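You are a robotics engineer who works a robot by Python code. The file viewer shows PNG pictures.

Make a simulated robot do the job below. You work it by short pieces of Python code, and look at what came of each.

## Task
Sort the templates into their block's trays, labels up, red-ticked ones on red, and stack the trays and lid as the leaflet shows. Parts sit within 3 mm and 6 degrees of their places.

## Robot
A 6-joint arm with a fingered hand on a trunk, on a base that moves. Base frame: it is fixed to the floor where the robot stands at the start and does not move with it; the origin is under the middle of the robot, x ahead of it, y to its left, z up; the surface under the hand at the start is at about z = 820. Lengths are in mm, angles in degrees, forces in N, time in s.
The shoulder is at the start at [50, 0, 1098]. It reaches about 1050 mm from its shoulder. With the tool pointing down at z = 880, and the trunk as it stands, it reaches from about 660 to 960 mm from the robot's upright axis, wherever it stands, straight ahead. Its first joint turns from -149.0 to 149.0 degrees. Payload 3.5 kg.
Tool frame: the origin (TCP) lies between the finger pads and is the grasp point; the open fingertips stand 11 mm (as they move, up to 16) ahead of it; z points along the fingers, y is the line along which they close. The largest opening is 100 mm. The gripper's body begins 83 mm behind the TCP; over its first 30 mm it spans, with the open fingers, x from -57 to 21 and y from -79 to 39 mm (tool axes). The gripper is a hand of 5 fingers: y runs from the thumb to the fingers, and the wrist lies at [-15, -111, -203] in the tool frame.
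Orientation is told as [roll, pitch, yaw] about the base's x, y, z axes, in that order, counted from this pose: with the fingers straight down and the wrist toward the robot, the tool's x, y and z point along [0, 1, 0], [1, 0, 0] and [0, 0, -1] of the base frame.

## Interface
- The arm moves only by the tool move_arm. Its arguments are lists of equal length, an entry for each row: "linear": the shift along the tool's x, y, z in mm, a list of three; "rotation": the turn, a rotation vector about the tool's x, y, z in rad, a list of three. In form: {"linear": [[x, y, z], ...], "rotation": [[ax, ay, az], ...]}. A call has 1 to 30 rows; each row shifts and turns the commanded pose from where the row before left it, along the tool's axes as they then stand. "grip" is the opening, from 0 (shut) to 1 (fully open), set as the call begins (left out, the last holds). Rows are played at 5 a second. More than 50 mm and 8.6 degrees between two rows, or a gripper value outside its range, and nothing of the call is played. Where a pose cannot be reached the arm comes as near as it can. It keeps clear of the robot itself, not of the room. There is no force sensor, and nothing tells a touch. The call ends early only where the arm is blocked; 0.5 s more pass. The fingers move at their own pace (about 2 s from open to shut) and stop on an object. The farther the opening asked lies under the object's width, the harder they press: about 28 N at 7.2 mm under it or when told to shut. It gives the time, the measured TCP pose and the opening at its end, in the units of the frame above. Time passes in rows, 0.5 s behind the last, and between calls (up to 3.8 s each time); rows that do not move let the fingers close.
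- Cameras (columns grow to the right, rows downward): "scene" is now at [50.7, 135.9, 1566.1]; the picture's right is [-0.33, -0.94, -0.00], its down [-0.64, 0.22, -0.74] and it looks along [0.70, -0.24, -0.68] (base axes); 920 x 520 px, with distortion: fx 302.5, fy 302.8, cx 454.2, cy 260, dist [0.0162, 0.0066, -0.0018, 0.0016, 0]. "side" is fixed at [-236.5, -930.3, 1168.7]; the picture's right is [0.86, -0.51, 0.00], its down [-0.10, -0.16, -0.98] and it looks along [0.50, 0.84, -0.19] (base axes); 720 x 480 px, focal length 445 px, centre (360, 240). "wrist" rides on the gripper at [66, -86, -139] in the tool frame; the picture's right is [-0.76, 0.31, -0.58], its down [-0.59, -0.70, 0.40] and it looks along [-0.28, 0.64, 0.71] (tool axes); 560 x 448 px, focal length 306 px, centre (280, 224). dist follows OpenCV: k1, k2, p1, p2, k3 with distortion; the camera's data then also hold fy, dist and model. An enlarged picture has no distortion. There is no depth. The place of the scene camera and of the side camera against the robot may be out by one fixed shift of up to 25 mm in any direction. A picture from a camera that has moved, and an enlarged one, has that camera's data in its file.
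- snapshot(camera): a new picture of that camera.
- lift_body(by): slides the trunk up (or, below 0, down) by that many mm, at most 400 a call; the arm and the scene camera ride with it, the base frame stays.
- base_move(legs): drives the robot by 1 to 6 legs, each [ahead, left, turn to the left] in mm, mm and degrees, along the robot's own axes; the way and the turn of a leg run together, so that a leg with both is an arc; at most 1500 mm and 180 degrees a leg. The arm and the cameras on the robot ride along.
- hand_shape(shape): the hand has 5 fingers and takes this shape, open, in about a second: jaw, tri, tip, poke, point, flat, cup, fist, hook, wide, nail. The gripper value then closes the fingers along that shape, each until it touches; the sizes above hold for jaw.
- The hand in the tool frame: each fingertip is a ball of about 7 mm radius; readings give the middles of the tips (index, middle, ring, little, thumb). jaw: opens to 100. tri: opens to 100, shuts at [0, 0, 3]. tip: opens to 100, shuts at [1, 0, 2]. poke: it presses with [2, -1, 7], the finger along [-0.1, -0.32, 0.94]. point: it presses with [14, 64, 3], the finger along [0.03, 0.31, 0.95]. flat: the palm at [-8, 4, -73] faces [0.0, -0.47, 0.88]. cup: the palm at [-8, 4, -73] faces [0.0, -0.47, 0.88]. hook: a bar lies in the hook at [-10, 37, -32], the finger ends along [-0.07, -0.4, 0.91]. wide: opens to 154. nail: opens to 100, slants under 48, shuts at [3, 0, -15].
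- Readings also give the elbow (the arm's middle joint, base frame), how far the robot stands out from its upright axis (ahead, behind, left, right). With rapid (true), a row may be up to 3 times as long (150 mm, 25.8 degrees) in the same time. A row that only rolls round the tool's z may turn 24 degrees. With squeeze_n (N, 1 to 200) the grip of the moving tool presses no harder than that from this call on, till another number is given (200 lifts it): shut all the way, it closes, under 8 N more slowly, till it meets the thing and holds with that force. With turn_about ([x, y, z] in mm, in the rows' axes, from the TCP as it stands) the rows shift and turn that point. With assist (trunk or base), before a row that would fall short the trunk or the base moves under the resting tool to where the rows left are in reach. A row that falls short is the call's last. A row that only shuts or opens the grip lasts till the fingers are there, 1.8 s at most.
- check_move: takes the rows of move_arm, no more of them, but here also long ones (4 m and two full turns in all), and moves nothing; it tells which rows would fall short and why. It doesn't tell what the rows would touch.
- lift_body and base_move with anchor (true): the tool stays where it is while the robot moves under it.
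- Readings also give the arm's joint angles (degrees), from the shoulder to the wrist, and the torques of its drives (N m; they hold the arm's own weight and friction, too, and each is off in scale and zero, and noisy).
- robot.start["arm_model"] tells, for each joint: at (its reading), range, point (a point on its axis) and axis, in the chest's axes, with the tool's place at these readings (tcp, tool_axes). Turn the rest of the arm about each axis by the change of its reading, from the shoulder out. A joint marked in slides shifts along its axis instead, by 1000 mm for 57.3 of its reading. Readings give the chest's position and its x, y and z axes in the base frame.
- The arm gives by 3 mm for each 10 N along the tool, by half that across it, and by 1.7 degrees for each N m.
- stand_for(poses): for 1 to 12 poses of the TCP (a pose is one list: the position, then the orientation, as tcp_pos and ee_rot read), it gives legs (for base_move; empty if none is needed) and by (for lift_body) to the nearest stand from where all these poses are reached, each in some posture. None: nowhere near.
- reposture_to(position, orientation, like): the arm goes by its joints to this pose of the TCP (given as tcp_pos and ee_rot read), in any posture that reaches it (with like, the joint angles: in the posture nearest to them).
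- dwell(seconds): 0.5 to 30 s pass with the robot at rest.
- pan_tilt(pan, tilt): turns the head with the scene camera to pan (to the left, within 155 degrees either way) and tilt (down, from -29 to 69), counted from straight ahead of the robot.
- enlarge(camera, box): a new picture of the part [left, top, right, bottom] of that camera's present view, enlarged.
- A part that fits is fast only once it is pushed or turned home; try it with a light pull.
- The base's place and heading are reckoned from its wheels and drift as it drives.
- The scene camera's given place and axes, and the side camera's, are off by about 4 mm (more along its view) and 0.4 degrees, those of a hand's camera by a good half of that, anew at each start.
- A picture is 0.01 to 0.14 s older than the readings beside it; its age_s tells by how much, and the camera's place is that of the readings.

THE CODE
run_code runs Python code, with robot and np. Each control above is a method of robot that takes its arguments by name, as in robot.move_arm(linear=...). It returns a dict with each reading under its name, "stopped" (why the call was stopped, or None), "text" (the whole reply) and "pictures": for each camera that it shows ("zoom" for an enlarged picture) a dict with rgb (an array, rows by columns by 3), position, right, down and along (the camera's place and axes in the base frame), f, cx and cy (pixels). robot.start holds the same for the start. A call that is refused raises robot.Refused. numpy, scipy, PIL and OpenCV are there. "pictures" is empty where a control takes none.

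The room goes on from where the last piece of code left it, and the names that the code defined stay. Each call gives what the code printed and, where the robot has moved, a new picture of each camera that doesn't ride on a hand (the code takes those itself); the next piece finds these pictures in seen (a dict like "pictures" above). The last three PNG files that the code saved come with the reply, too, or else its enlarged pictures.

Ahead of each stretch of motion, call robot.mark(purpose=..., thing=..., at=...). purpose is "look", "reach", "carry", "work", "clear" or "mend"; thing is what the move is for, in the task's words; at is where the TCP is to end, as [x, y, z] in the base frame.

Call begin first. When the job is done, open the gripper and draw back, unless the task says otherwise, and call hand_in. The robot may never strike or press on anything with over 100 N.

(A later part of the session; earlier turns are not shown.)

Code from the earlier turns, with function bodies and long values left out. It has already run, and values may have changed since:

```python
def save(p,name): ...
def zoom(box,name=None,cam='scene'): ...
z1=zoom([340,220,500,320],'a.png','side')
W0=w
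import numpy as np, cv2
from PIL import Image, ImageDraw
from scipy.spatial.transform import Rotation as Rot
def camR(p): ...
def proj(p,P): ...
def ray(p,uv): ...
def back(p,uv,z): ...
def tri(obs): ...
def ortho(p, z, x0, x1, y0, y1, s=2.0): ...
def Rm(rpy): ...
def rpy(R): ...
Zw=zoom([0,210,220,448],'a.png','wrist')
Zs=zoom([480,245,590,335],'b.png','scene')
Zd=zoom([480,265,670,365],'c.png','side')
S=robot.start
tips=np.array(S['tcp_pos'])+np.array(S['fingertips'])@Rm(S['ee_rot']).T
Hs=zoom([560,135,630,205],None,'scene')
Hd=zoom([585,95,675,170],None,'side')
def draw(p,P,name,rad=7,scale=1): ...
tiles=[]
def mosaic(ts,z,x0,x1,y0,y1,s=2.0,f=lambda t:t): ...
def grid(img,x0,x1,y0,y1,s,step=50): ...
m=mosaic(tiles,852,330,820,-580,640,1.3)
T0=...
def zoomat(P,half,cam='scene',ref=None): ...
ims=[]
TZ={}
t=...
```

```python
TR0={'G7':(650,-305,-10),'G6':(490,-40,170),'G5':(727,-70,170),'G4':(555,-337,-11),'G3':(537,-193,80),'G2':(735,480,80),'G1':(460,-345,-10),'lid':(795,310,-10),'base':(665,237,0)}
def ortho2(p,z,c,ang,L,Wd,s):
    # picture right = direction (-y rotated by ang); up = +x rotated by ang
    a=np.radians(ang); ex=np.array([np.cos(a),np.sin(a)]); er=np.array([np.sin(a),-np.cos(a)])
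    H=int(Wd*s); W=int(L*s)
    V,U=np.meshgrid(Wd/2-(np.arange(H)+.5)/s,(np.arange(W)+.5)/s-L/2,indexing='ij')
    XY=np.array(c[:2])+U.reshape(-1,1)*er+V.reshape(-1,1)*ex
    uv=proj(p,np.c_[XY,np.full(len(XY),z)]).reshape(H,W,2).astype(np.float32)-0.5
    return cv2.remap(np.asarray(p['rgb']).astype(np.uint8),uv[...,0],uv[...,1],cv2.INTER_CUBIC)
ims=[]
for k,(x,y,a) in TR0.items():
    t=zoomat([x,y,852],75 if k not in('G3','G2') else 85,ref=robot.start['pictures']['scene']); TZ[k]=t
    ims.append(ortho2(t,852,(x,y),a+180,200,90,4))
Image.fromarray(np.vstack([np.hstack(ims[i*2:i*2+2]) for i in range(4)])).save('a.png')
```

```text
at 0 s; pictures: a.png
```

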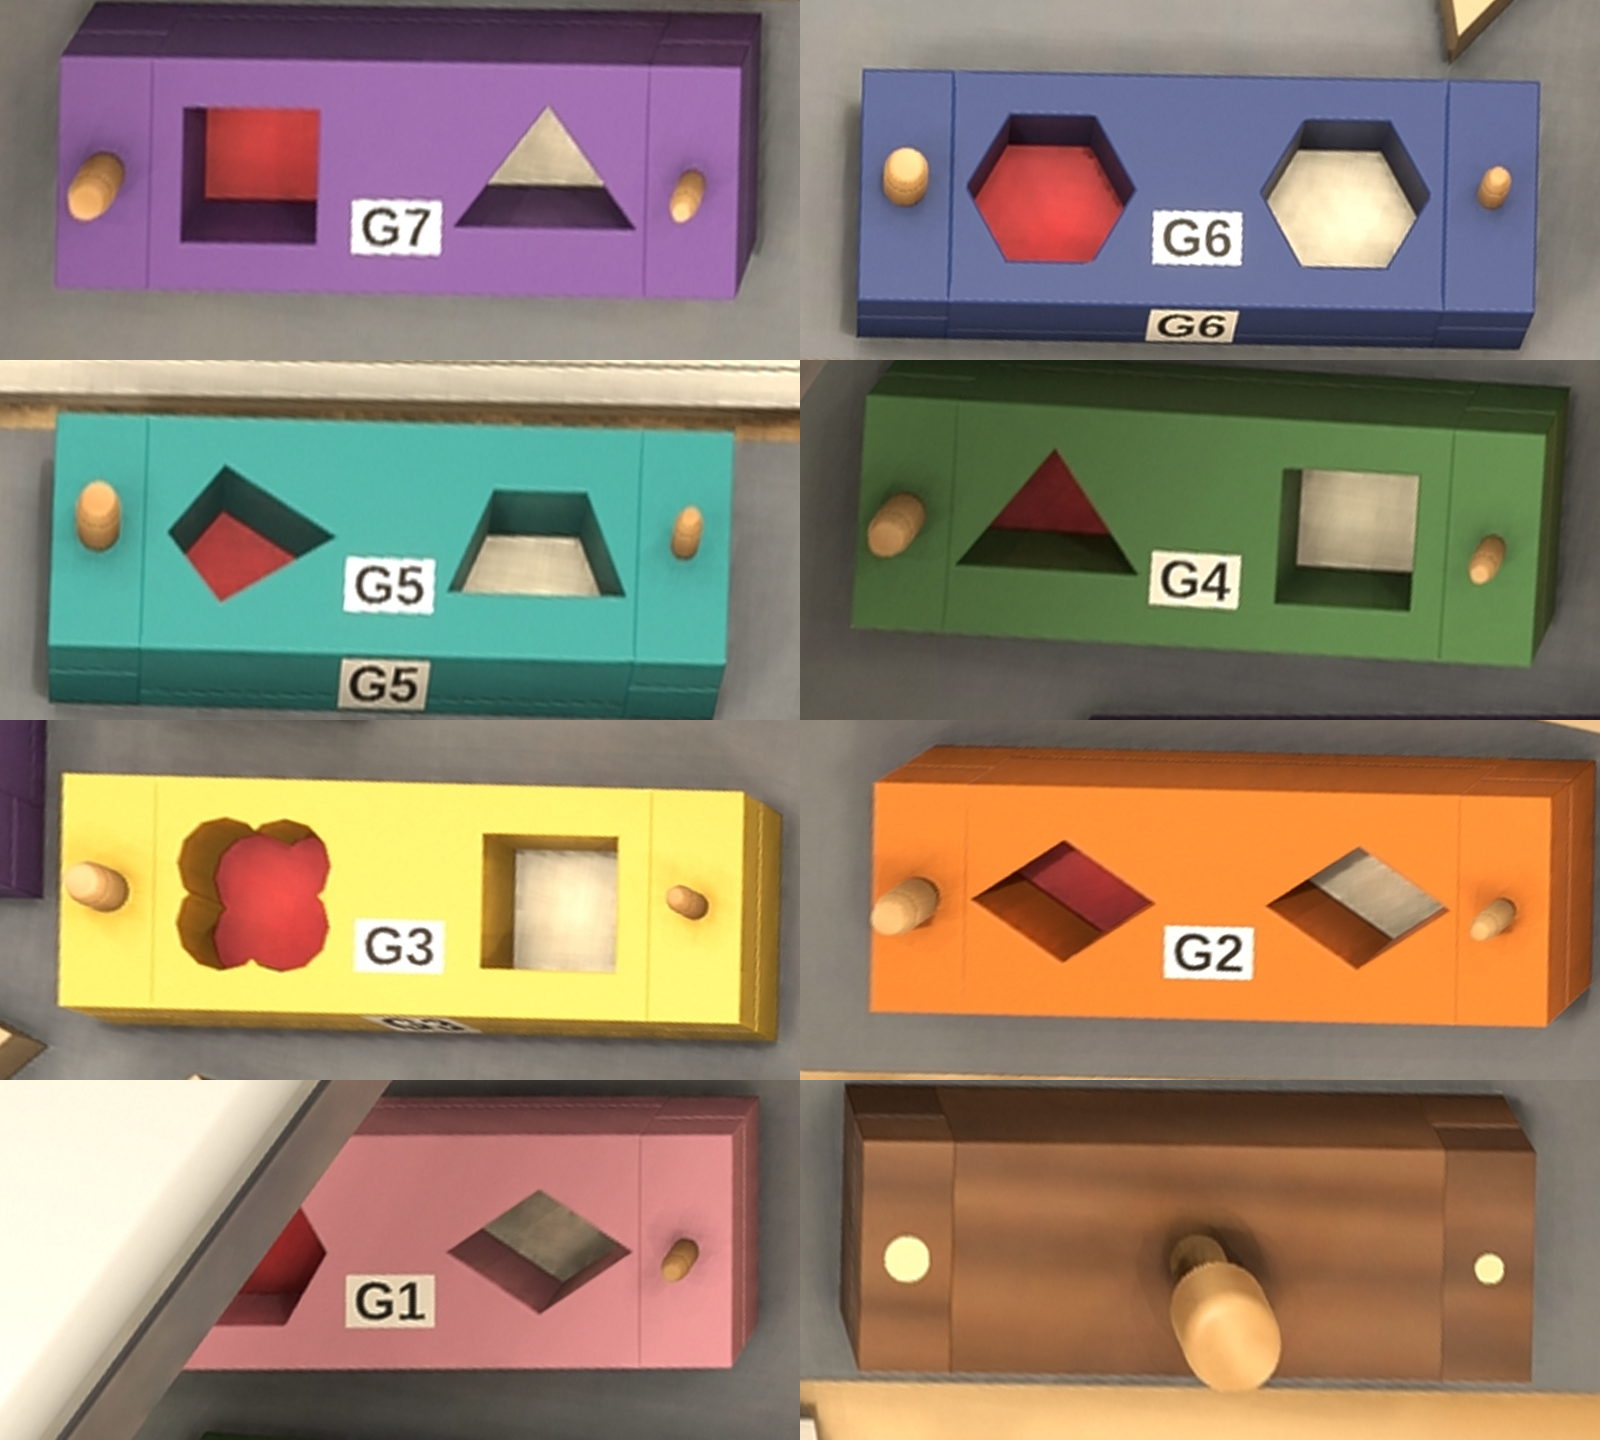

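```python
lib2=r'''
from scipy.optimize import least_squares
from scipy.ndimage import map_coordinates, gaussian_filter
P={}; PR={}
def setp(n,v,s): P[n]=float(v); PR[n]=(float(v),s)
for n,v,s in [('z0',829,8),('tt',10,1),('th',18,1),('L',170,.3),('W',58,1),('pu',36.5,2),('bL',198,4),('bW',98,4),('bh',18,3),('lh',14,4),('cl',1.2,.5),
  ('sq',31.5,2),('hx',20,2),('rha',21,2),('rhb',14,2),('trb',21,2),('trh',28,2),('tzb',20.5,2),('tzt',11,2),('tzh',24,2),('kl',38.5,2),('kw',15.8,2),('kp',13,2),('qc',8.2,1),('qr',9.6,1),
  ('lbv',-12,2),('lbu',0,2),('lbw',11,1),('lbh',6.7,1)]: setp(n,v,s)
for c,sp,sr in (('scene',4,.4),('side',4,.4),('wrist',2.5,.25)):
    for i in range(3): setp(f'{c}.p{i}',0,sp*(2 if i==2 else 1)); setp(f'{c}.r{i}',0,sr)
for i in range(3): setp(f'shift{i}',0,15)
SH={'G7r':'sq','G7w':'tr','G6r':'hx','G6w':'hx','G5r':'kt','G5w':'tz','G4r':'tr','G4w':'sq','G3r':'qf','G3w':'sq','G2r':'rh','G2w':'rh','G1r':'hx','G1w':'rh'}
for k in SH: setp(k+'.du',0,2); setp(k+'.dv',0,2)
def poly(sh):
    g=P
    if sh=='sq': a=g['sq']/2; return np.array([[-a,-a],[a,-a],[a,a],[-a,a]])
    if sh=='hx': t=np.radians(np.arange(6)*60); return g['hx']*np.c_[np.cos(t),np.sin(t)]
    if sh=='rh': a,b=g['rha'],g['rhb']; return np.array([[a,0],[0,b],[-a,0],[0,-b]])
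    if sh=='tr': b,h=g['trb'],g['trh']; return np.array([[-b,-h/3],[b,-h/3],[0,2*h/3]])
    if sh=='tz': b,t,h=g['tzb'],g['tzt'],g['tzh']; return np.array([[-b,-h/2],[b,-h/2],[t,h/2],[-t,h/2]])
    if sh=='kt': l,w,p=g['kl'],g['kw'],g['kp']; o=(l+p)/3; return np.array([[-o,0],[p-o,-w],[l-o,0],[p-o,w]])
    if sh=='qf':
        c,r=g['qc'],g['qr']; out=[]; a0=np.arccos(min(.999,c/r)); n=6
        t=np.linspace(-np.pi/2+a0,np.pi-a0,n+1)[:-1]
        q=np.c_[c+r*np.cos(t),c+r*np.sin(t)]
        for k in range(4): out.append(q@rot2(90*k).T)
        return np.vstack(out)
def rot2(a): a=np.radians(a); return np.array([[np.cos(a),-np.sin(a)],[np.sin(a),np.cos(a)]])
def offs(q,d):
    e=np.roll(q,-1,0)-q; e/=np.linalg.norm(e,axis=1)[:,None]; n=np.c_[e[:,1],-e[:,0]]; m=np.roll(n,1,0)
    return q+d*(n+m)/(1+(n*m).sum(1))[:,None]
def pcen(k): return np.array([(-1 if k[2]=='r' else 1)*P['pu']+P[k+'.du'],P[k+'.dv']])
def rect(a,b,c=(0,0)): return np.array([[-a,-b],[a,-b],[a,b],[-a,b]])+c
def ring(q,z,kind):
    n=len(q); return [(np.r_[q[i],z],np.r_[q[(i+1)%n],z],kind) for i in range(n)]
def height(o): return P['tt'] if o in SH else P['bh'] if o=='base' else P['lh'] if o=='lid' else P['th']
def outline(o): return poly(SH[o]) if o in SH else rect(P['bL']/2,P['bW']/2) if o=='base' else rect(P['L']/2,P['W']/2)
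def edges(o):
    q=outline(o); h=height(o); E=ring(q,h,'top')+ring(q,0,'bot')
    if o[0]=='G' and o not in SH:
        for c in 'rw': E+=ring(offs(poly(SH[o+c]),P['cl'])+pcen(o+c),h,'pk'+c)
        E+=ring(rect(P['lbw'],P['lbh'],(P['lbu'],P['lbv'])),h,'lab')
    return E
CUR={}
def newpose(o,tag,x,y,a,dz=0,sz=1e-3,st=1e-3,sxy=10,sa=10,rx=0,ry=0):
    n=o+'@'+tag
    for k,v,s in (('x',x,sxy),('y',y,sxy),('a',a,sa),('z',dz,sz),('rx',rx,st),('ry',ry,st)): setp(n+'.'+k,v,s)
    CUR[o]=n; return n
def pose(n):
    n=CUR.get(n,n)
    R=Rot.from_rotvec(np.radians([P[n+'.rx'],P[n+'.ry'],0])).as_matrix()@Rot.from_euler('z',P[n+'.a'],degrees=True).as_matrix()
    return R,np.array([P[n+'.x'],P[n+'.y'],P['z0']+P[n+'.z']])
def pv(n): n=CUR.get(n,n); return np.array([P[n+'.'+k] for k in ('x','y','a','z','rx','ry')])
STAND=[0]
def newstand(k,x=0,y=0,a=0,s=15,sa=1.):
    setp(f'st{k}.x',x,s); setp(f'st{k}.y',y,s); setp(f'st{k}.a',a,sa); STAND[0]=k
newstand(0,s=1e-3,sa=1e-4)
def drift(k=None):
    k=STAND[0] if k is None else k
    a=np.radians(P[f'st{k}.a']); c,s=np.cos(a),np.sin(a)
    return np.array([[c,-s,0],[s,c,0],[0,0,1]]),np.array([P[f'st{k}.x'],P[f'st{k}.y'],0])
SHOT=[0]
def newshot(cam,sp=None,sr=None):
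    SHOT[0]+=1; n=f'sh{SHOT[0]}'
    d={'wrist':(.3,.06),'scene':(.3,.03),'side':(1e-3,1e-4)}[cam]
    for i in range(3): setp(f'{n}.p{i}',0,sp or d[0]); setp(f'{n}.r{i}',0,sr or d[1])
    return n
def tag(p,cam,shot):
    p=dict(p); p['cam']=cam; p['shot']=shot; p['stand']=STAND[0]; p['R']=camR(p); return p
def v3(n): return np.array([P[n+'0'],P[n+'1'],P[n+'2']])
def campose(p):
    c=p['cam']; R=p['R']; s=p['shot']
    pos=p['position']+(v3(c+'.p')+v3(s+'.p'))@R
    if c!='wrist': pos=pos+v3('shift')
    R=cv2.Rodrigues(np.radians(v3(c+'.r')+v3(s+'.r')))[0]@R
    if c!='side':
        D,t=drift(p['stand']); pos=D@pos+t; R=R@D.T
    return R,pos
def cor(p):
    R,pos=campose(p); q=dict(p); q.update(position=pos,right=R[0],down=R[1],along=R[2]); return q
def hit_prism(C,X,n):
    # does the segment C->X (X: N x 3) pass through the convex hull prism of pose n
    o=n.split('@')[0]; R,t=pose(n); q=outline(o)
    if SH.get(o)=='qf': q=q[cv2.convexHull(q.astype(np.float32),returnPoints=False)[:,0]]
    q=offs(q,.3); c=(C-t)@R; x=(X-t)@R; d=x-c
    e=np.roll(q,-1,0)-q; nn=np.c_[e[:,1],-e[:,0],np.zeros(len(q))]; b=(nn[:,:2]*q).sum(1)
    nn=np.vstack([nn,[0,0,1],[0,0,-1]]); b=np.r_[b,height(o)-.3,-.3]
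    num=b-nn@c; den=d@nn.T
    with np.errstate(divide='ignore',invalid='ignore'): tt=num/den
    t0=np.where(den<0,tt,-np.inf).max(1); t1=np.where(den>0,tt,np.inf).min(1)
    return (np.maximum(t0,0)<np.minimum(t1,.997))
def hit_caps(C,X,caps):
    out=np.zeros(len(X),bool); d=X-C; Ln=np.linalg.norm(d,axis=1); d=d/Ln[:,None]
    for c,r in caps:
        s=np.clip(d@(c-C),0,Ln); out|=np.linalg.norm(C+d*s[:,None]-c,axis=1)<r
    return out
def measure(p,o,rng=1.5,kinds=None,thr=10,occ=True):
    n=CUR.get(o,o); o=n.split('@')[0]; q=cor(p); R,t=pose(n); C=q['position']
    if 'fl' not in p: p['fl']=gaussian_filter(p['rgb'].astype(np.float32),(.8,.8,0))
    im=p['fl']; H,W=im.shape[:2]; out=[]
    others=[m for k,m in CUR.items() if k!=o and not(k in SH and k[:2]==o and P[m+'.z']-P[n+'.z']<10 and np.hypot(P[m+'.x']-t[0],P[m+'.y']-t[1])<50) and np.hypot(P[m+'.x']-t[0],P[m+'.y']-t[1])<260] if occ else []
    if o in SH: others=[m for m in others if not(m.split('@')[0]==o[:2] and np.hypot(P[m+'.x']-t[0],P[m+'.y']-t[1])<50 and P[n+'.z']-P[m+'.z']<10)]
    for i,(a,b,kind) in enumerate(edges(o)):
        if kinds and kind not in kinds: continue
        A=R@a+t; B=R@b+t; Ln=np.linalg.norm(B-A)
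        if kind=='bot':
            e=b-a; nn=R@np.array([e[1],-e[0],0])/Ln; v=C-(A+B)/2
            if nn@v/np.linalg.norm(v)<.3: continue
        m=min(1.5,Ln*.2); s=np.linspace(m,Ln-m,max(5,int(Ln/1.))) /Ln
        X=A+s[:,None]*(B-A); dep=(X-C)@q['along']
        if dep.min()<20: continue
        uv=proj(q,X); k=q['f']/dep.mean(); r=max(2.5,rng*k)
        ok=(uv[:,0]>r+2)&(uv[:,0]<W-r-2)&(uv[:,1]>r+2)&(uv[:,1]<H-r-2)
        if ok.sum()<4: continue
        for mm in others: ok&=~hit_prism(C,X,mm)
        if kind=='bot' and SH.get(o)=='qf': continue
        if p.get('caps'): ok&=~hit_caps(C,X,p['caps'])
        if ok.sum()<4: continue
        d=uv[-1]-uv[0]
        if np.linalg.norm(d)<5: continue
        d/=np.linalg.norm(d); nr=np.array([d[1],-d[0]]); uv=uv[ok]; s=s[ok]
        w=np.arange(-r-1,r+1.01,.5); pr=0
        for al in (-1,0,1):
            g=uv[:,None,:]+w[None,:,None]*nr+al*d-.5
            pr=pr+np.stack([map_coordinates(im[...,c],[g[...,1],g[...,0]],order=1,mode='nearest') for c in range(3)],-1)/3
        gr=np.linalg.norm(pr[:,4:]-pr[:,:-4],axis=2); w=w[2:-2]
        j=(gr*(1-.3*(w/r)**2)).argmax(1); jj=np.clip(j,1,len(w)-2); ii=np.arange(len(j))
        y0,y1,y2=gr[ii,jj-1],gr[ii,jj],gr[ii,jj+1]
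        off=w[jj]+.5*np.clip(.5*(y0-y2)/np.minimum(y0-2*y1+y2,-1e-6),-1,1)
        good=(j==jj)&(y1>thr)
        if good.sum()<4: continue
        s,off,uv=s[good],off[good],uv[good]; tol=max(.6,.12*k); best=None
        idx=np.unique(np.linspace(0,len(s)-1,10).astype(int))
        for i1 in idx:
            for i2 in idx[idx>i1]:
                sl=(off[i2]-off[i1])/(s[i2]-s[i1])
                if abs(sl)/Ln/k>.2: continue
                inl=abs(off-off[i1]-sl*(s-s[i1]))<tol
                if best is None or inl.sum()>best.sum(): best=inl
        if best is None or best.sum()<max(4,.4*ok.sum()): continue
        s,off,uv=s[best],off[best],uv[best]; co=np.polyfit(s,off,1); fit=np.polyval(co,s)
        pts=uv[[0,-1]]+fit[[0,-1],None]*nr
        span=(s[-1]-s[0])*Ln
        sig=np.hypot(.06,.3/k)*max(1,np.sqrt(15/max(span,1)))*(2.5 if kind=='bot' else 1)*(2 if SH.get(o if o in SH else o+kind[-1])=='qf' else 1)
        out.append(dict(p=p,n=n,i=i,kind=kind,xy=(pts-[p['cx'],p['cy']])/p['f'],pts=pts,sig=sig,dep=dep.mean()))
    return out
def prep(obs):
    g={}
    for m in obs: g.setdefault((m['p']['shot'],m['n']),[]).append(m)
    return [(v[0]['p'],k[1],np.array([m['i'] for m in v]),np.array([np.c_[m['xy'],[1,1]] for m in v]),np.array([m['dep']/m['sig'] for m in v]),v) for k,v in g.items()]
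def gres(g,cache):
    p,n,ii,xy,w,_=g; o=n.split('@')[0]
    if o not in cache: E=edges(o); cache[o]=(np.array([e[0] for e in E]),np.array([e[1] for e in E]))
    if n not in cache: cache[n]=pose(n)
    if p['shot'] not in cache: cache[p['shot']]=campose(p)
    R,t=cache[n]; Rc,c=cache[p['shot']]; M=Rc@R; tt=Rc@(t-c)
    A=cache[o][0][ii]@M.T+tt; B=cache[o][1][ii]@M.T+tt; l=np.cross(A,B); l/=np.hypot(l[:,0],l[:,1])[:,None]
    return (np.einsum('ijk,ik->ij',xy,l)*w[:,None]).ravel()
def depends(name,g):
    p,n=g[0],g[1]; h=name.split('.')[0]
    if '@' in h: return h==n
    if h.startswith('sh') and h[2:].isdigit(): return h==p['shot']
    if h.startswith('st') and h[2:].isdigit(): return int(h[2:])==p['stand']
    if h in('scene','side','wrist'): return h==p['cam']
    if h in SH: return n.startswith(h[:2]+'@')
    return True
def solve(obs,free,extra=None,it=6,verbose=False,c0=2.):
    G=prep(obs); free=[f for f in free if PR[f][1]>2e-3]
    dep=[[j for j,g in enumerate(G) if depends(f,g)] for f in free]
    st=np.cumsum([0]+[2*len(g[2]) for g in G]); mu=np.array([PR[f][0] for f in free]); sg=np.array([PR[f][1] for f in free])
    for k in range(it):
        c={}; r=np.concatenate([gres(g,c) for g in G]); e=extra() if extra else np.zeros(0)
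        J=np.zeros((len(r),len(free))); Je=np.zeros((len(e),len(free)))
        for i,f in enumerate(free):
            P[f]+=1e-3; c={}
            for j in dep[i]: J[st[j]:st[j+1],i]=(gres(G[j],c)-r[st[j]:st[j+1]])/1e-3
            if extra: Je[:,i]=(extra()-e)/1e-3
            P[f]-=1e-3
        x=np.array([P[f] for f in free]); dx=np.zeros(len(free))
        for kk in range(8):
            cc=c0*max(1,8/2**(k*3+kk)); w=1/(1+((r+J@dx)/cc)**2)
            A=J.T@(J*w[:,None])+Je.T@Je+np.diag(1/sg**2); b=J.T@(w*r)+Je.T@e+(x-mu)/sg**2
            dx=-np.linalg.solve(A,b)
        for f,d in zip(free,dx): P[f]+=d
        if abs(dx).max()<5e-3: break
    c={}; rs=[gres(g,c) for g in G]
    for g,r in zip(G,rs):
        for m,rr in zip(g[5],r.reshape(-1,2)): m['res']=rr
    r=np.concatenate(rs); sd=dict(zip(free,np.sqrt(np.diag(np.linalg.inv(A)))))
    if verbose: print('edges',len(obs),'median',round(float(np.median(abs(r))),2),'out',round(float((abs(r)>4).mean()),2))
    return sd
def pn(o,keys=('x','y','a','z','rx','ry')): return [CUR.get(o,o)+'.'+k for k in keys]
def shn(s): return [f'{s}.{k}{i}' for k in 'pr' for i in range(3)]
def overlay(p,objs,obs=(),scale=1):
    q=cor(p); im=p['rgb'].astype(np.uint8).copy()
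    if scale!=1: im=cv2.resize(im,None,fx=scale,fy=scale,interpolation=cv2.INTER_CUBIC)
    f=lambda u:tuple(np.round((u*scale-.5)*16).astype(int).tolist())
    for o in objs:
        n=CUR.get(o,o); R,t=pose(n)
        for a,b,kind in edges(n.split('@')[0]):
            X=np.array([R@a+t,R@b+t])
            if kind=='bot' or ((X-q['position'])@q['along']).min()<20: continue
            u=proj(q,X); cv2.line(im,f(u[0]),f(u[1]),(0,255,255),1,cv2.LINE_AA,4)
    for m in obs:
        if m['p'] is p:
            for u,r in zip(m['pts'],m.get('res',[0,0])): cv2.circle(im,f(u),32,(0,255,0) if abs(r)<4 else (255,0,0),-1,cv2.LINE_AA,4)
    return im
'''
open('lib2.py','w').write(lib2); exec(lib2)
# first guesses from the ortho crops
V={'G6w':[(133,52),(60,77),(46,155),(104,208),(178,182),(193,104)],
'G3w':[(366,52),(319,169),(436,216),(483,99)],
'G2w':[(961,48),(910,137),(973,219),(1024,130)],
'G5w':[(1277,228),(1308,64),(1207,85),(1191,171)],
'G1w':[(182,342),(87,380),(84,482),(179,446)],
'G6r':[(432,334),(358,360),(341,439),(401,490),(476,465),(491,387)],
'G7w':[(735,497),(610,390),(745,360)],
'G1r':[(950,328),(899,390),(926,467),(1004,479),(1055,417),(1027,341)],
'G5r':[(1250,480),(1323,441),(1285,326),(1200,416)],
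'G2r':[(163,607),(99,690),(149,780),(214,697)],
'G7r':[(457,605),(348,671),(413,780),(521,715)],
'G4r':[(667,770),(804,675),(672,632)],
'G4w':[(1017,602),(921,692),(1008,785),(1104,695)]}
keys=list(T0)
def kab(a,b):
    ma,mb=a.mean(0),b.mean(0); H=(a-ma).T@(b-mb); th=np.degrees(np.arctan2(H[0,1]-H[1,0],H[0,0]+H[1,1]))
    t=mb-rot2(th)@ma; return t,th,np.abs(a@rot2(th).T+t-b).max()
for k,v in V.items():
    i=keys.index(k); v=np.array(v,float)-[280*(i%5),280*(i//5)]; x,y=T0[k]
    w=np.c_[x+38-v[:,1]/4,y+35-v[:,0]/4]; q=poly(SH[k]); best=None
    for ww in (w,w[::-1]):
        for s in range(len(w)):
            c=kab(q,np.roll(ww,s,0))
            if best is None or c[2]<best[2]-1e-6: best=c
    print(k,best); newpose(k,'0',*best[0],best[1])
newpose('G3r','0',686+38-121/4,397+35-(688-560)/4,-3)
C4={'G7':[(56,289),(735,298),(740,68),(62,56)],'G6':[(859,298),(1535,312),(1539,83),(863,69)],'G5':[(50,644),(727,663),(734,432),(57,412)],'G4':[(852,626),(1531,666),(1546,434),(867,394)],
'G3':[(58,1005),(739,1024),(744,792),(63,773)],'G2':[(870,1011),(1548,1026),(1551,797),(875,782)],'G1':[(52,1361),(731,1367),(733,1135),(54,1129)],'lid':[(858,1367),(1531,1381),(1536,1152),(863,1138)]}
for i,(k,v) in enumerate(C4.items()):
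    x,y,a=TR0[k]; a=np.radians(a+180); ex=np.array([np.cos(a),np.sin(a)]); er=np.array([np.sin(a),-np.cos(a)])
    v=(np.array(v,float)-[800*(i%2),360*(i//2)])/4
    w=np.array([x,y])+(v[:,:1]-100)*er+(45-v[:,1:])*ex
    c=kab(rect(85,29),w); print(k,c); newpose(k,'0',*c[0],c[1])
newpose('base','0',665,237,90)
```

```text
G6w (array([610.58, 518.25]), np.float64(-11.020335671386281), np.float64(0.662681362631588))
G3w (array([631.5 , 442.75]), np.float64(158.11420798332682), np.float64(0.014189084600729984))
G2w (array([583.62, 395.25]), np.float64(3.8602604056229577), np.float64(0.42264451937751346))
G5w (array([575.75, 348.56]), np.float64(-10.746319314674803), np.float64(0.37199017544526214))
G1w (array([559.88, 258.75]), np.float64(-35.195240909698654), np.float64(0.46395172459688183))
G6r (array([545.88, 192.88]), np.float64(-11.260378823506015), np.float64(0.4094071636471881))
G7w (array([531.08, 119.83]), np.float64(-130.71426247143108), np.float64(0.43910106542989524))
G1r (array([764.08, 171.79]), np.float64(20.38406491442982), np.float64(0.42661467726907176))
G5r (array([731.08,  63.65]), np.float64(-12.315168588241546), np.float64(0.5773679444682784))
G2r (array([ 664.62, -181.06]), np.float64(-4.275841112628942), np.float64(0.683450143803384))
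G7r (array([ 604.81, -139.69]), np.float64(120.80890345097602), np.float64(0.34335769542792605))
G4r (array([ 537.92, -123.58]), np.float64(-55.14378418407929), np.float64(0.24406092234744392))
G4w (array([ 654.62, -459.12]), np.float64(133.12212255271464), np.float64(0.6130987262509962))
G7 (array([ 649.37, -305.33]), np.float64(79.06393009052306), np.float64(0.4546760565342538))
G6 (array([487.46, -39.3 ]), np.float64(-101.16718829325062), np.float64(0.6316795774500292))
G5 (array([727.9 , -68.13]), np.float64(-101.65844247201746), np.float64(0.36760159126182756))
G4 (array([ 552.5 , -336.77]), np.float64(75.59434727544236), np.float64(0.1933133607699915))
G3 (array([ 536.69, -193.33]), np.float64(168.43970032561774), np.float64(0.30389911089537236))
G2 (array([732.47, 481.46]), np.float64(168.75851500252296), np.float64(0.6688568448950036))
G1 (array([ 456.72, -346.33]), np.float64(79.49500861132736), np.float64(0.1253106841746785))
lid (array([794.75, 309.28]), np.float64(78.80213762701663), np.float64(0.8842871033268977))
at 0 s; pictures: none, as the robot has not moved
```

```python
P['z0']=834
s_sc0=newshot('scene',1e-3,1e-4); s_sd=newshot('side'); s_w0=newshot('wrist')
TZ={k:tag(v,'scene',s_sc0) for k,v in TZ.items()}
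for k in SH:
    n=CUR[k]; X=np.array([P[n+'.x'],P[n+'.y']]); c=np.array([50.7,135.9]); X=c+(X-c)*(1566.1-844)/(1566.1-846); P[n+'.x'],P[n+'.y']=X
P['base@0.x']=665; P['base@0.y']=237
shape=['tt','th','W','bL','bW','bh','lh','cl','sq','hx','rha','rhb','trb','trh','tzb','tzt','tzh','kl','kw','kp','qc','qr','lbv','lbu','lbw','lbh']+[k+d for k in SH for d in('.du','.dv')]
for rng in (2.5,1.5,1,.8):
    obs=[m for k in CUR for m in measure(TZ[k],k,rng)]
    sd=solve(obs,[f for k in CUR for f in pn(k)]+shape,verbose=True,it=3)
print({k:round(P[k],2) for k in shape})
def crop(p,o,half,im=None,size=None):
    R,t=pose(o); q=cor(p); u=proj(q,t+[0,0,height(o.split('@')[0])])[0]; k=q['f']/((t-q['position'])@q['along']); return u,k*half
def sheet(items,cols,size=(400,300),name='a.png'):
    ims=[]
    for p,o,half,objs,obs in items:
        u,h=crop(p,o,half); sc=size[0]/(2*h); im=overlay(p,objs,obs,sc)
        ims.append(cv2.getRectSubPix(im,size,(float(u[0]*sc),float(u[1]*sc))))
    while len(ims)%cols: ims.append(ims[0]*0)
    Image.fromarray(np.vstack([np.hstack(ims[i:i+cols]) for i in range(0,len(ims),cols)])).save(name)
sheet([(TZ[k],k,32,[k],obs) for k in SH],5,(280,240),'a.png')
sheet([(TZ[k],k,110,[k],obs) for k in TR0],3,(520,330),'b.png')
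```

```text
edges 242 median 0.36 out 0.02
edges 247 median 0.32 out 0.01
edges 244 median 0.33 out 0.01
edges 245 median 0.34 out 0.01
{'tt': np.float64(10.78), 'th': np.float64(15.96), 'W': np.float64(58.18), 'bL': np.float64(200.59), 'bW': np.float64(100.05), 'bh': np.float64(12.47), 'lh': np.float64(15.16), 'cl': np.float64(1.01), 'sq': np.float64(31.98), 'hx': np.float64(20.0), 'rha': np.float64(21.44), 'rhb': np.float64(14.38), 'trb': np.float64(21.02), 'trh': np.float64(27.95), 'tzb': np.float64(20.97), 'tzt': np.float64(10.96), 'tzh': np.float64(23.79), 'kl': np.float64(39.4), 'kw': np.float64(15.98), 'kp': np.float64(12.99), 'qc': np.float64(7.5), 'qr': np.float64(10.78), 'lbv': np.float64(-10.99), 'lbu': np.float64(-0.25), 'lbw': np.float64(11.16), 'lbh': np.float64(5.57), 'G7r.du': np.float64(-0.67), 'G7r.dv': np.float64(-0.04), 'G7w.du': np.float64(0.62), 'G7w.dv': np.float64(-1.59), 'G6r.du': np.float64(-0.74), 'G6r.dv': np.float64(-0.18), 'G6w.du': np.float64(0.18), 'G6w.dv': np.float64(-0.02), 'G5r.du': np.float64(-1.09), 'G5r.dv': np.float64(-0.2), 'G5w.du': np.float64(0.35), 'G5w.dv': np.float64(-0.17), 'G4r.du': np.float64(-0.81), 'G4r.dv': np.float64(-1.64), 'G4w.du': np.float64(0.58), 'G4w.dv': np.float64(0.06), 'G3r.du': np.float64(-0.66), 'G3r.dv': np.float64(-0.07), 'G3w.du': np.float64(0.52), 'G3w.dv': np.float64(-0.07), 'G2r.du': np.float64(-0.36), 'G2r.dv': np.float64(0.1), 'G2w.du': np.float64(0.5), 'G2w.dv': np.float64(0.1), 'G1r.du': np.float64(-0.83), 'G1r.dv': np.float64(0.18), 'G1w.du': np.float64(0.62), 'G1w.dv': np.float64(0.19)}
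at 0 s; pictures: a.png, b.png
```

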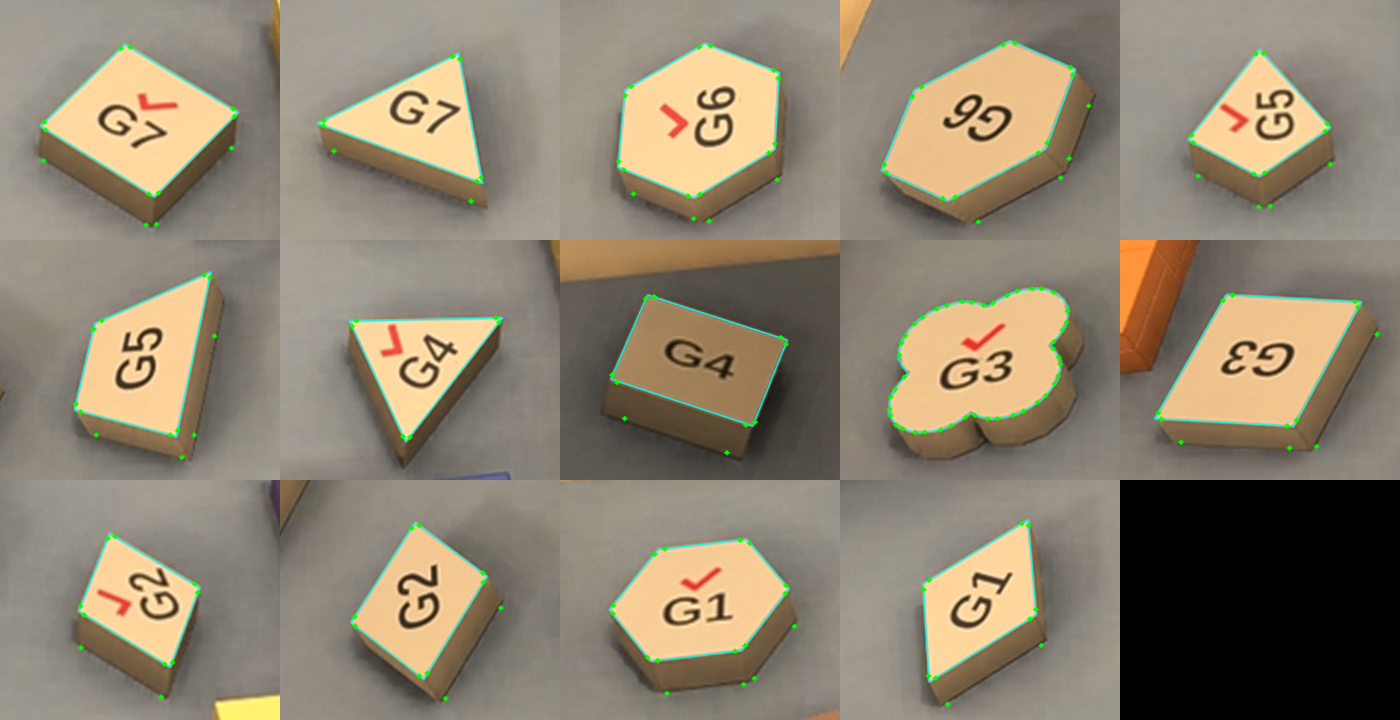

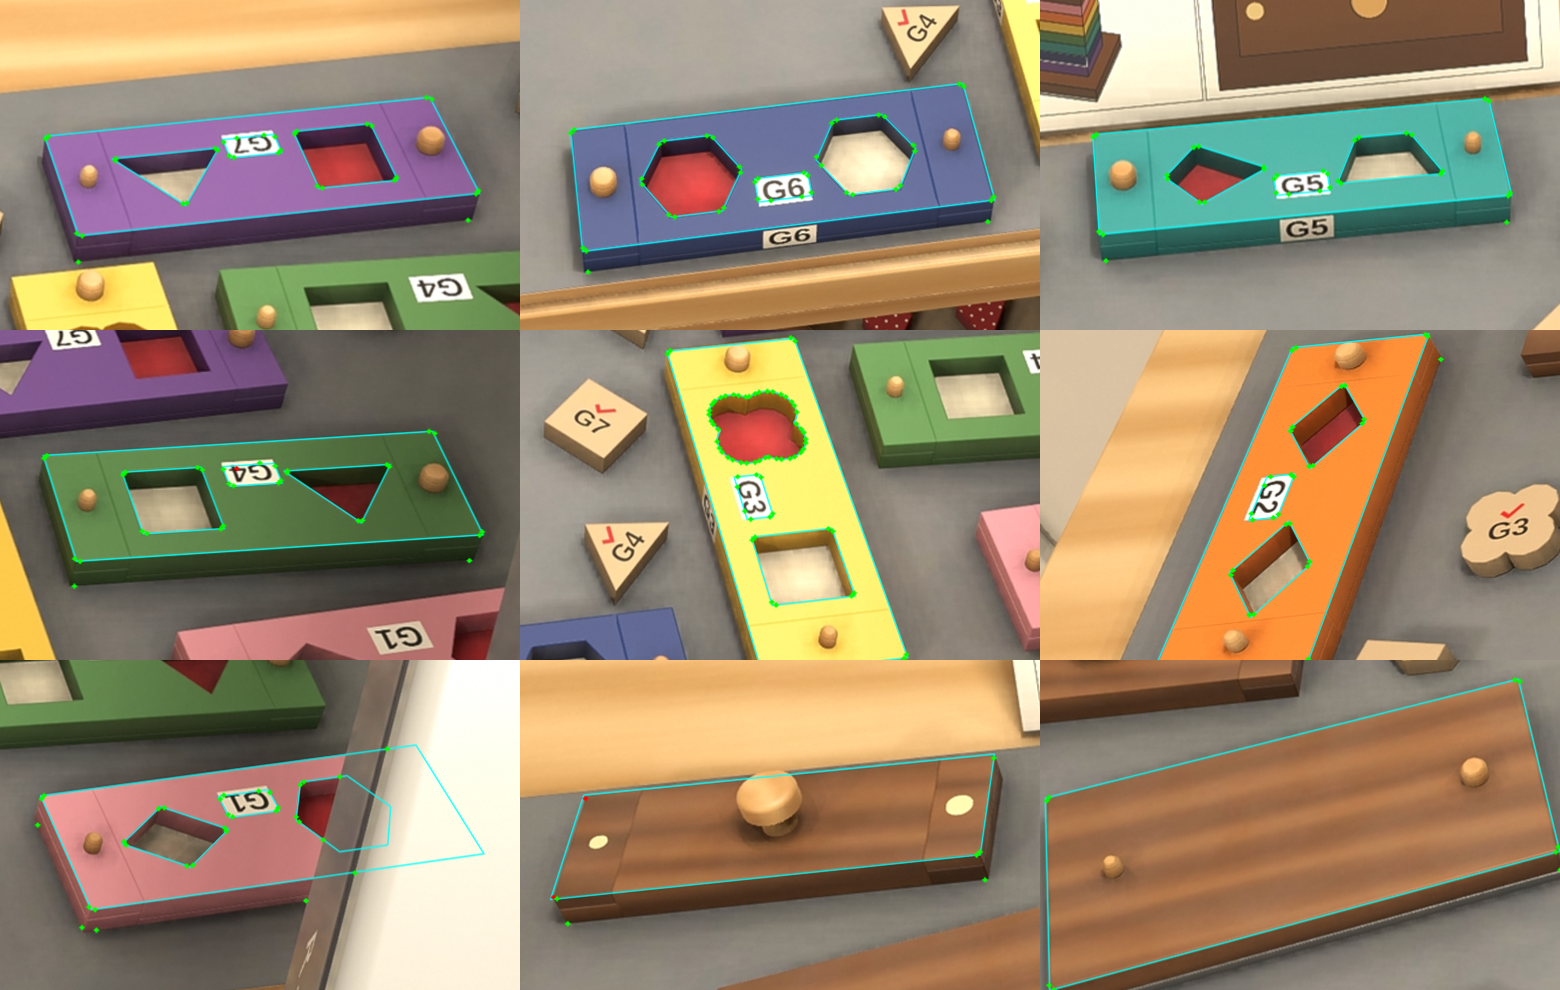

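```python
lib2=lib2.replace("gr=np.linalg.norm(pr[:,4:]-pr[:,:-4],axis=2); w=w[2:-2]",
"""df=pr[:,4:]-pr[:,:-4]; gr=np.linalg.norm(df,axis=2); w=w[2:-2]
        if kind=='lab':
            e=b-a; uo=proj(q,(A+B)/2+R@np.array([e[1],-e[0],0])/Ln)[0]-proj(q,(A+B)/2)[0]
            gr=gr*(df.sum(2)*np.sign(uo@nr)<0)""")
open('lib2.py','w').write(lib2)
def reload2():
    src=open('lib2.py').read()
    import ast
    t=ast.parse(src); t.body=[n for n in t.body if isinstance(n,ast.FunctionDef)]
    exec(compile(t,'lib2','exec'),globals())
reload2()
setp('lbh',6.7,1); setp('lbv',-12,1); setp('pu',37,1); setp('th',16,1); setp('bh',14,2); setp('lh',15,2); setp('bL',200,2); setp('bW',100,2)
for k in SH: P[k+'.du']=0; PR[k+'.du']=(0,1)
Zw=tag(Zw,'wrist',s_w0); Zs=tag(Zs,'scene',s_sc0); Zd=tag(Zd,'side',s_sd); Hs=tag(Hs,'scene',s_sc0); Hd=tag(Hd,'side',s_sd); z1=tag(z1,'side',s_sd)
def wp(o,loc): R,t=pose(o); return R@np.array(loc,float)+t
man=[('G7',(-85,-29,1),Zw,(225,193)),('G7',(-85,29,1),Zw,(151,264)),('G4',(-85,-29,1),Zw,(165,372)),('G7',(85,-29,1),Zw,(29,17)),
('G7',(-85,-29,1),Zd,(411,200)),('G7',(-85,29,1),Zd,(331,209)),('G4',(-85,-29,1),Zd,(353,251)),('G1',(-85,29,1),Zd,(165,304)),
('G6',(85,-29,1),z1,(399,320)),('G6',(-85,-29,1),z1,(270,244)),('base',(-100,50,1),z1,(358,189)),('base',(100,50,1),z1,(199,138)),('G2',(85,29,1),z1,(132,102))]
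tipobs=[(Hs,[(287,285),(322,286),(361,270),None,(494,438)]),(Hd,[(360,392),(420,405),(479,395),(537,321),(166,408)])]
def ex_tips():
    r=[]
    for p,us in tipobs:
        q=cor(p)
        for X,u in zip(tips,us):
            if u is not None: r+=list((proj(q,X)[0]-u)/q['f']*np.linalg.norm(X-q['position'])/1.5)
    return np.array(r)
def ex_man():
    r=[]
    for o,l,p,u in man[:-1]:
        q=cor(p); X=wp(o,(l[0],l[1],height(o))); r+=list((proj(q,X)[0]-u)/q['f']*np.linalg.norm(X-q['position'])/.7)
    return np.r_[r,ex_tips()]
camp=[f'{c}.{k}{i}' for c in('scene','side','wrist') for k in 'pr' for i in range(3)]+['shift0','shift1','shift2','z0']
PR['z0']=(829,15)
for k in CUR:
    for c in 'xy': PR[CUR[k]+'.'+c]=(P[CUR[k]+'.'+c],100)
obs=[m for k in CUR for m in measure(TZ[k],k,1.5)]
sd=solve(obs,[f for k in CUR for f in pn(k)]+shape+camp,ex_man,verbose=True)
print(ex_man()); print({k:(round(float(P[k]),2),round(float(sd[k]),2)) for k in camp})
```

```text
edges 246 median 0.24 out 0.0
[ 1.09 -0.04  0.07  0.03 -0.58 -0.6  -0.6   0.57 -0.41 -0.99 -0.04  1.56 -0.42 -0.93  1.12  1.44 -0.49 -1.15 -1.51 -1.18  1.47  0.56  0.26  0.75  0.38  0.66
 -0.79  0.25 -0.27 -0.52  0.46  0.06  0.56  0.43 -0.15  0.3   0.61 -0.83 -1.12  0.31  0.07 -0.44]
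{'scene.p0': (0.32, 3.46), 'scene.p1': (-0.48, 3.12), 'scene.p2': (3.0, 4.24), 'scene.r0': (0.32, 0.05), 'scene.r1': (0.25, 0.13), 'scene.r2': (-0.21, 0.12), 'side.p0': (-1.57, 3.4), 'side.p1': (-0.26, 3.27), 'side.p2': (0.09, 3.75), 'side.r0': (0.28, 0.09), 'side.r1': (-0.13, 0.17), 'side.r2': (-0.21, 0.13), 'wrist.p0': (-1.84, 1.47), 'wrist.p1': (-0.38, 1.67), 'wrist.p2': (1.21, 1.7), 'wrist.r0': (-0.12, 0.19), 'wrist.r1': (0.14, 0.2), 'wrist.r2': (0.12, 0.19), 'shift0': (-8.25, 3.67), 'shift1': (3.8, 4.12), 'shift2': (1.46, 3.55), 'z0': (829.45, 0.67)}
at 0 s; pictures: none, as the robot has not moved
```

```python
side0=robot.start['pictures']['side']
SZ={}
def zat(o,half,cam,shot,ref,dz=None):
    R,t=pose(o); X=t+[0,0,height(o.split('@')[0])/2]
    q=cor(tag(ref,cam,shot)); uv=proj(q,X)[0]; h,w=ref['rgb'].shape[:2]
    a=half*ref['f']/((X-q['position'])@q['along'])
    hh=min(max(a,h/12.),h/2); hw=hh*w/h
    b=np.array([uv[0]-hw,uv[1]-hh,uv[0]+hw,uv[1]+hh])
    b[[0,2]]+=max(0,-b[0])-max(0,b[2]-w); b[[1,3]]+=max(0,-b[1])-max(0,b[3]-h)
    return tag(zoom(np.clip(b,0,[w,h,w,h]),None,cam),cam,shot)
for k in CUR: SZ[k]=zat(k,70 if k not in SH else 20,'side',s_sd,side0)
def handcaps(r):
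    R=Rm(r['ee_rot']); t=np.array(r['tcp_pos']); ft=np.array(r['fingertips']); caps=[]
    D,dt=drift()
    for i,f in enumerate(ft):
        root=np.array([[8,40,-85],[-11,42,-85],[-29,40,-85],[-45,35,-85],[0,-45,-100]][i],float)
        for s in np.linspace(0,1,12): caps.append((D@(t+R@(f+(root-f)*s))+dt,9+ (10 if i==4 else 6)*min(1,s*2)))
    return caps
for rng in (1.5,1,.8):
    obs=[m for k in CUR for m in measure(TZ[k],k,rng)]+[m for k in CUR for m in measure(SZ[k],k,rng)]+[m for k in ('G7','G4','G4w') for m in measure(Zw,k,rng)]
    sd=solve(obs,[f for k in CUR for f in pn(k)]+shape+camp,ex_tips,verbose=True,it=3)
print({k:(round(float(P[k]),2),round(float(sd[k]),2)) for k in camp}); print({k:round(float(P[k]),2) for k in shape}); print(ex_tips())
for k in CUR: print(k,pv(k)[:3])
OBS0=obs
sheet([(SZ[k],k,110,list(CUR),obs) for k in TR0],3,(520,260),'b.png')
```

```text
edges 422 median 0.43 out 0.04
edges 497 median 0.36 out 0.01
edges 503 median 0.35 out 0.0
{'scene.p0': (0.17, 3.45), 'scene.p1': (-0.7, 2.97), 'scene.p2': (0.7, 3.98), 'scene.r0': (0.29, 0.04), 'scene.r1': (0.35, 0.12), 'scene.r2': (-0.18, 0.11), 'side.p0': (-1.13, 3.34), 'side.p1': (0.51, 3.13), 'side.p2': (-0.19, 3.64), 'side.r0': (0.09, 0.01), 'side.r1': (0.02, 0.15), 'side.r2': (-0.1, 0.03), 'wrist.p0': (-2.21, 1.08), 'wrist.p1': (-0.04, 1.27), 'wrist.p2': (1.9, 0.99), 'wrist.r0': (-0.05, 0.15), 'wrist.r1': (0.11, 0.16), 'wrist.r2': (-0.0, 0.15), 'shift0': (-7.5, 3.49), 'shift1': (1.4, 4.01), 'shift2': (-1.28, 3.24), 'z0': (828.62, 0.47)}
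{'tt': 10.97, 'th': 16.06, 'W': 58.07, 'bL': 199.86, 'bW': 99.53, 'bh': 18.74, 'lh': 15.99, 'cl': 0.91, 'sq': 32.05, 'hx': 20.08, 'rha': 21.6, 'rhb': 14.51, 'trb': 21.12, 'trh': 28.17, 'tzb': 21.06, 'tzt': 11.01, 'tzh': 23.98, 'kl': 39.62, 'kw': 16.01, 'kp': 12.96, 'qc': 7.54, 'qr': 10.8, 'lbv': -12.1, 'lbu': -0.15, 'lbw': 11.16, 'lbh': 6.66, 'G7r.du': -0.06, 'G7r.dv': 0.07, 'G7w.du': 0.05, 'G7w.dv': -1.65, 'G6r.du': -0.29, 'G6r.dv': -0.16, 'G6w.du': -0.27, 'G6w.dv': -0.06, 'G5r.du': -0.53, 'G5r.dv': -0.13, 'G5w.du': -0.07, 'G5w.dv': -0.21, 'G4r.du': -0.14, 'G4r.dv': -1.6, 'G4w.du': -0.14, 'G4w.dv': -0.02, 'G3r.du': 0.09, 'G3r.dv': -0.09, 'G3w.du': 0.06, 'G3w.dv': -0.04, 'G2r.du': 0.01, 'G2r.dv': 0.06, 'G2w.du': 0.12, 'G2w.dv': 0.1, 'G1r.du': -0.08, 'G1r.dv': 0.11, 'G1w.du': -0.08, 'G1w.dv': 0.04}
[ 0.48  0.34 -0.66 -0.06 -0.11 -0.84  0.55 -0.24  0.52  0.77 -0.21  0.6   0.52 -0.54 -1.25  0.57 -0.16 -0.4 ]
G6w [606.13 529.66 -10.45]
G3w [627.08 453.39 157.37]
G2w [578.77 405.18   4.6 ]
G5w [570.65 358.12 -10.98]
G1w [554.39 267.33 -35.05]
G6r [540.03 201.02 -11.67]
G7w [ 525.15  127.52 -130.52]
G1r [758.79 180.18  19.94]
G5r [725.48  71.44 -12.58]
G2r [ 657.81 -173.61   -4.43]
G7r [ 598.02 -132.27  120.89]
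G4r [ 531.08 -116.7   -54.64]
G4w [ 646.78 -450.44  132.29]
G3r [689.51 410.46  -4.95]
G7 [ 643.   -298.1    78.79]
G6 [ 481.61  -32.75 -101.22]
G5 [ 722.42  -60.62 -101.88]
G4 [ 546.19 -329.85   75.47]
G3 [ 530.43 -186.73  168.68]
G2 [729.86 493.23 168.67]
G1 [ 451.17 -340.22   80.04]
lid [792.21 319.09  78.79]
base [657.98 244.79  90.11]
at 0 s; pictures: b.png
```

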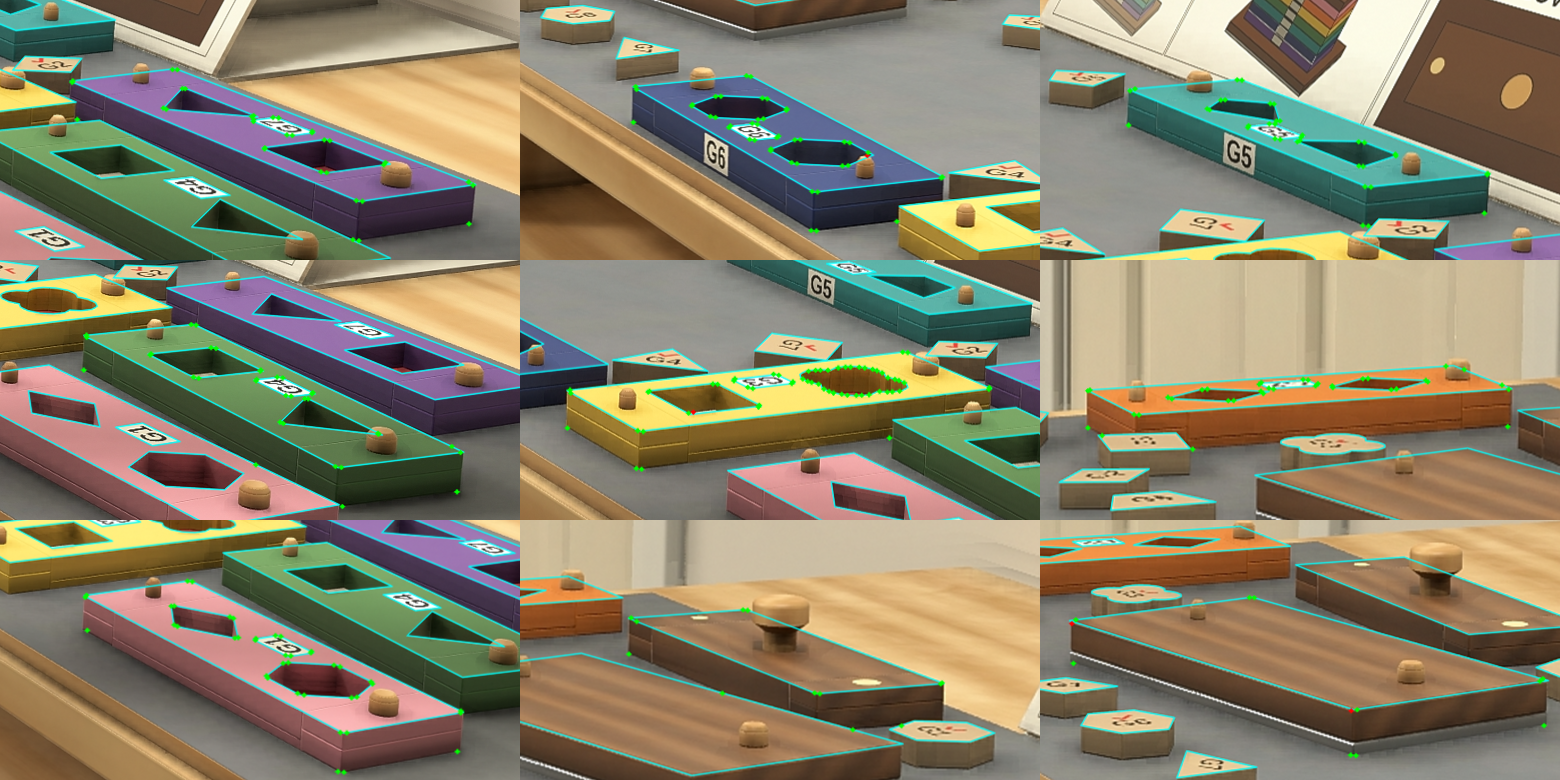

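```python
robot.mark(purpose='reach',thing='red-ticked G7 template',at=[598,-132,842])
r=robot.hand_shape(shape='tri'); print(r['text'])
LAST=r
z=zoom([560,60,700,175],'a.png','side'); w=robot.snapshot(camera='wrist')['pictures']['wrist']; save(w,'b.png')
```

```text
time_s: 0.9
tcp_pos: [628.2, -431.1, 1161.9]
ee_rot: [0.0, -0.1, 0.0]
opening: 99.8
shape: tri
fingertips: [[9.3, 54.9, -0.1], [-8.7, 58.3, 4.4], [-24.6, -14.5, -35.0], [-34.9, -11.7, -42.1], [-0.2, -58.4, 3.2]]
joint angles: [43.7, 112.4, 0.0, 12.6, 24.7, -84.4, -39.9]
joint torques: [0.63, 18.35, 1.19, 8.92, 0.51, 0.62, -0.01]
elbow: [452.1, -383.1, 1329.6]
trunk travel left (down, up): [-593.0, 117.0]
robot x, y, heading: [0.8, -2.2, 0.2]
stands out: [699.0, 312.0, 310.0, 499.0]
chest position: [-1.4, 0.4, 1097.9]
chest axes: [[1.0, 0.0, 0.0008], [0.0, 1.0, 0.0003], [-0.0008, -0.0003, 1.0]]
head pan, tilt: [-19.1, 42.5]
at 1 s; pictures: scene, side, a.png, b.png
```

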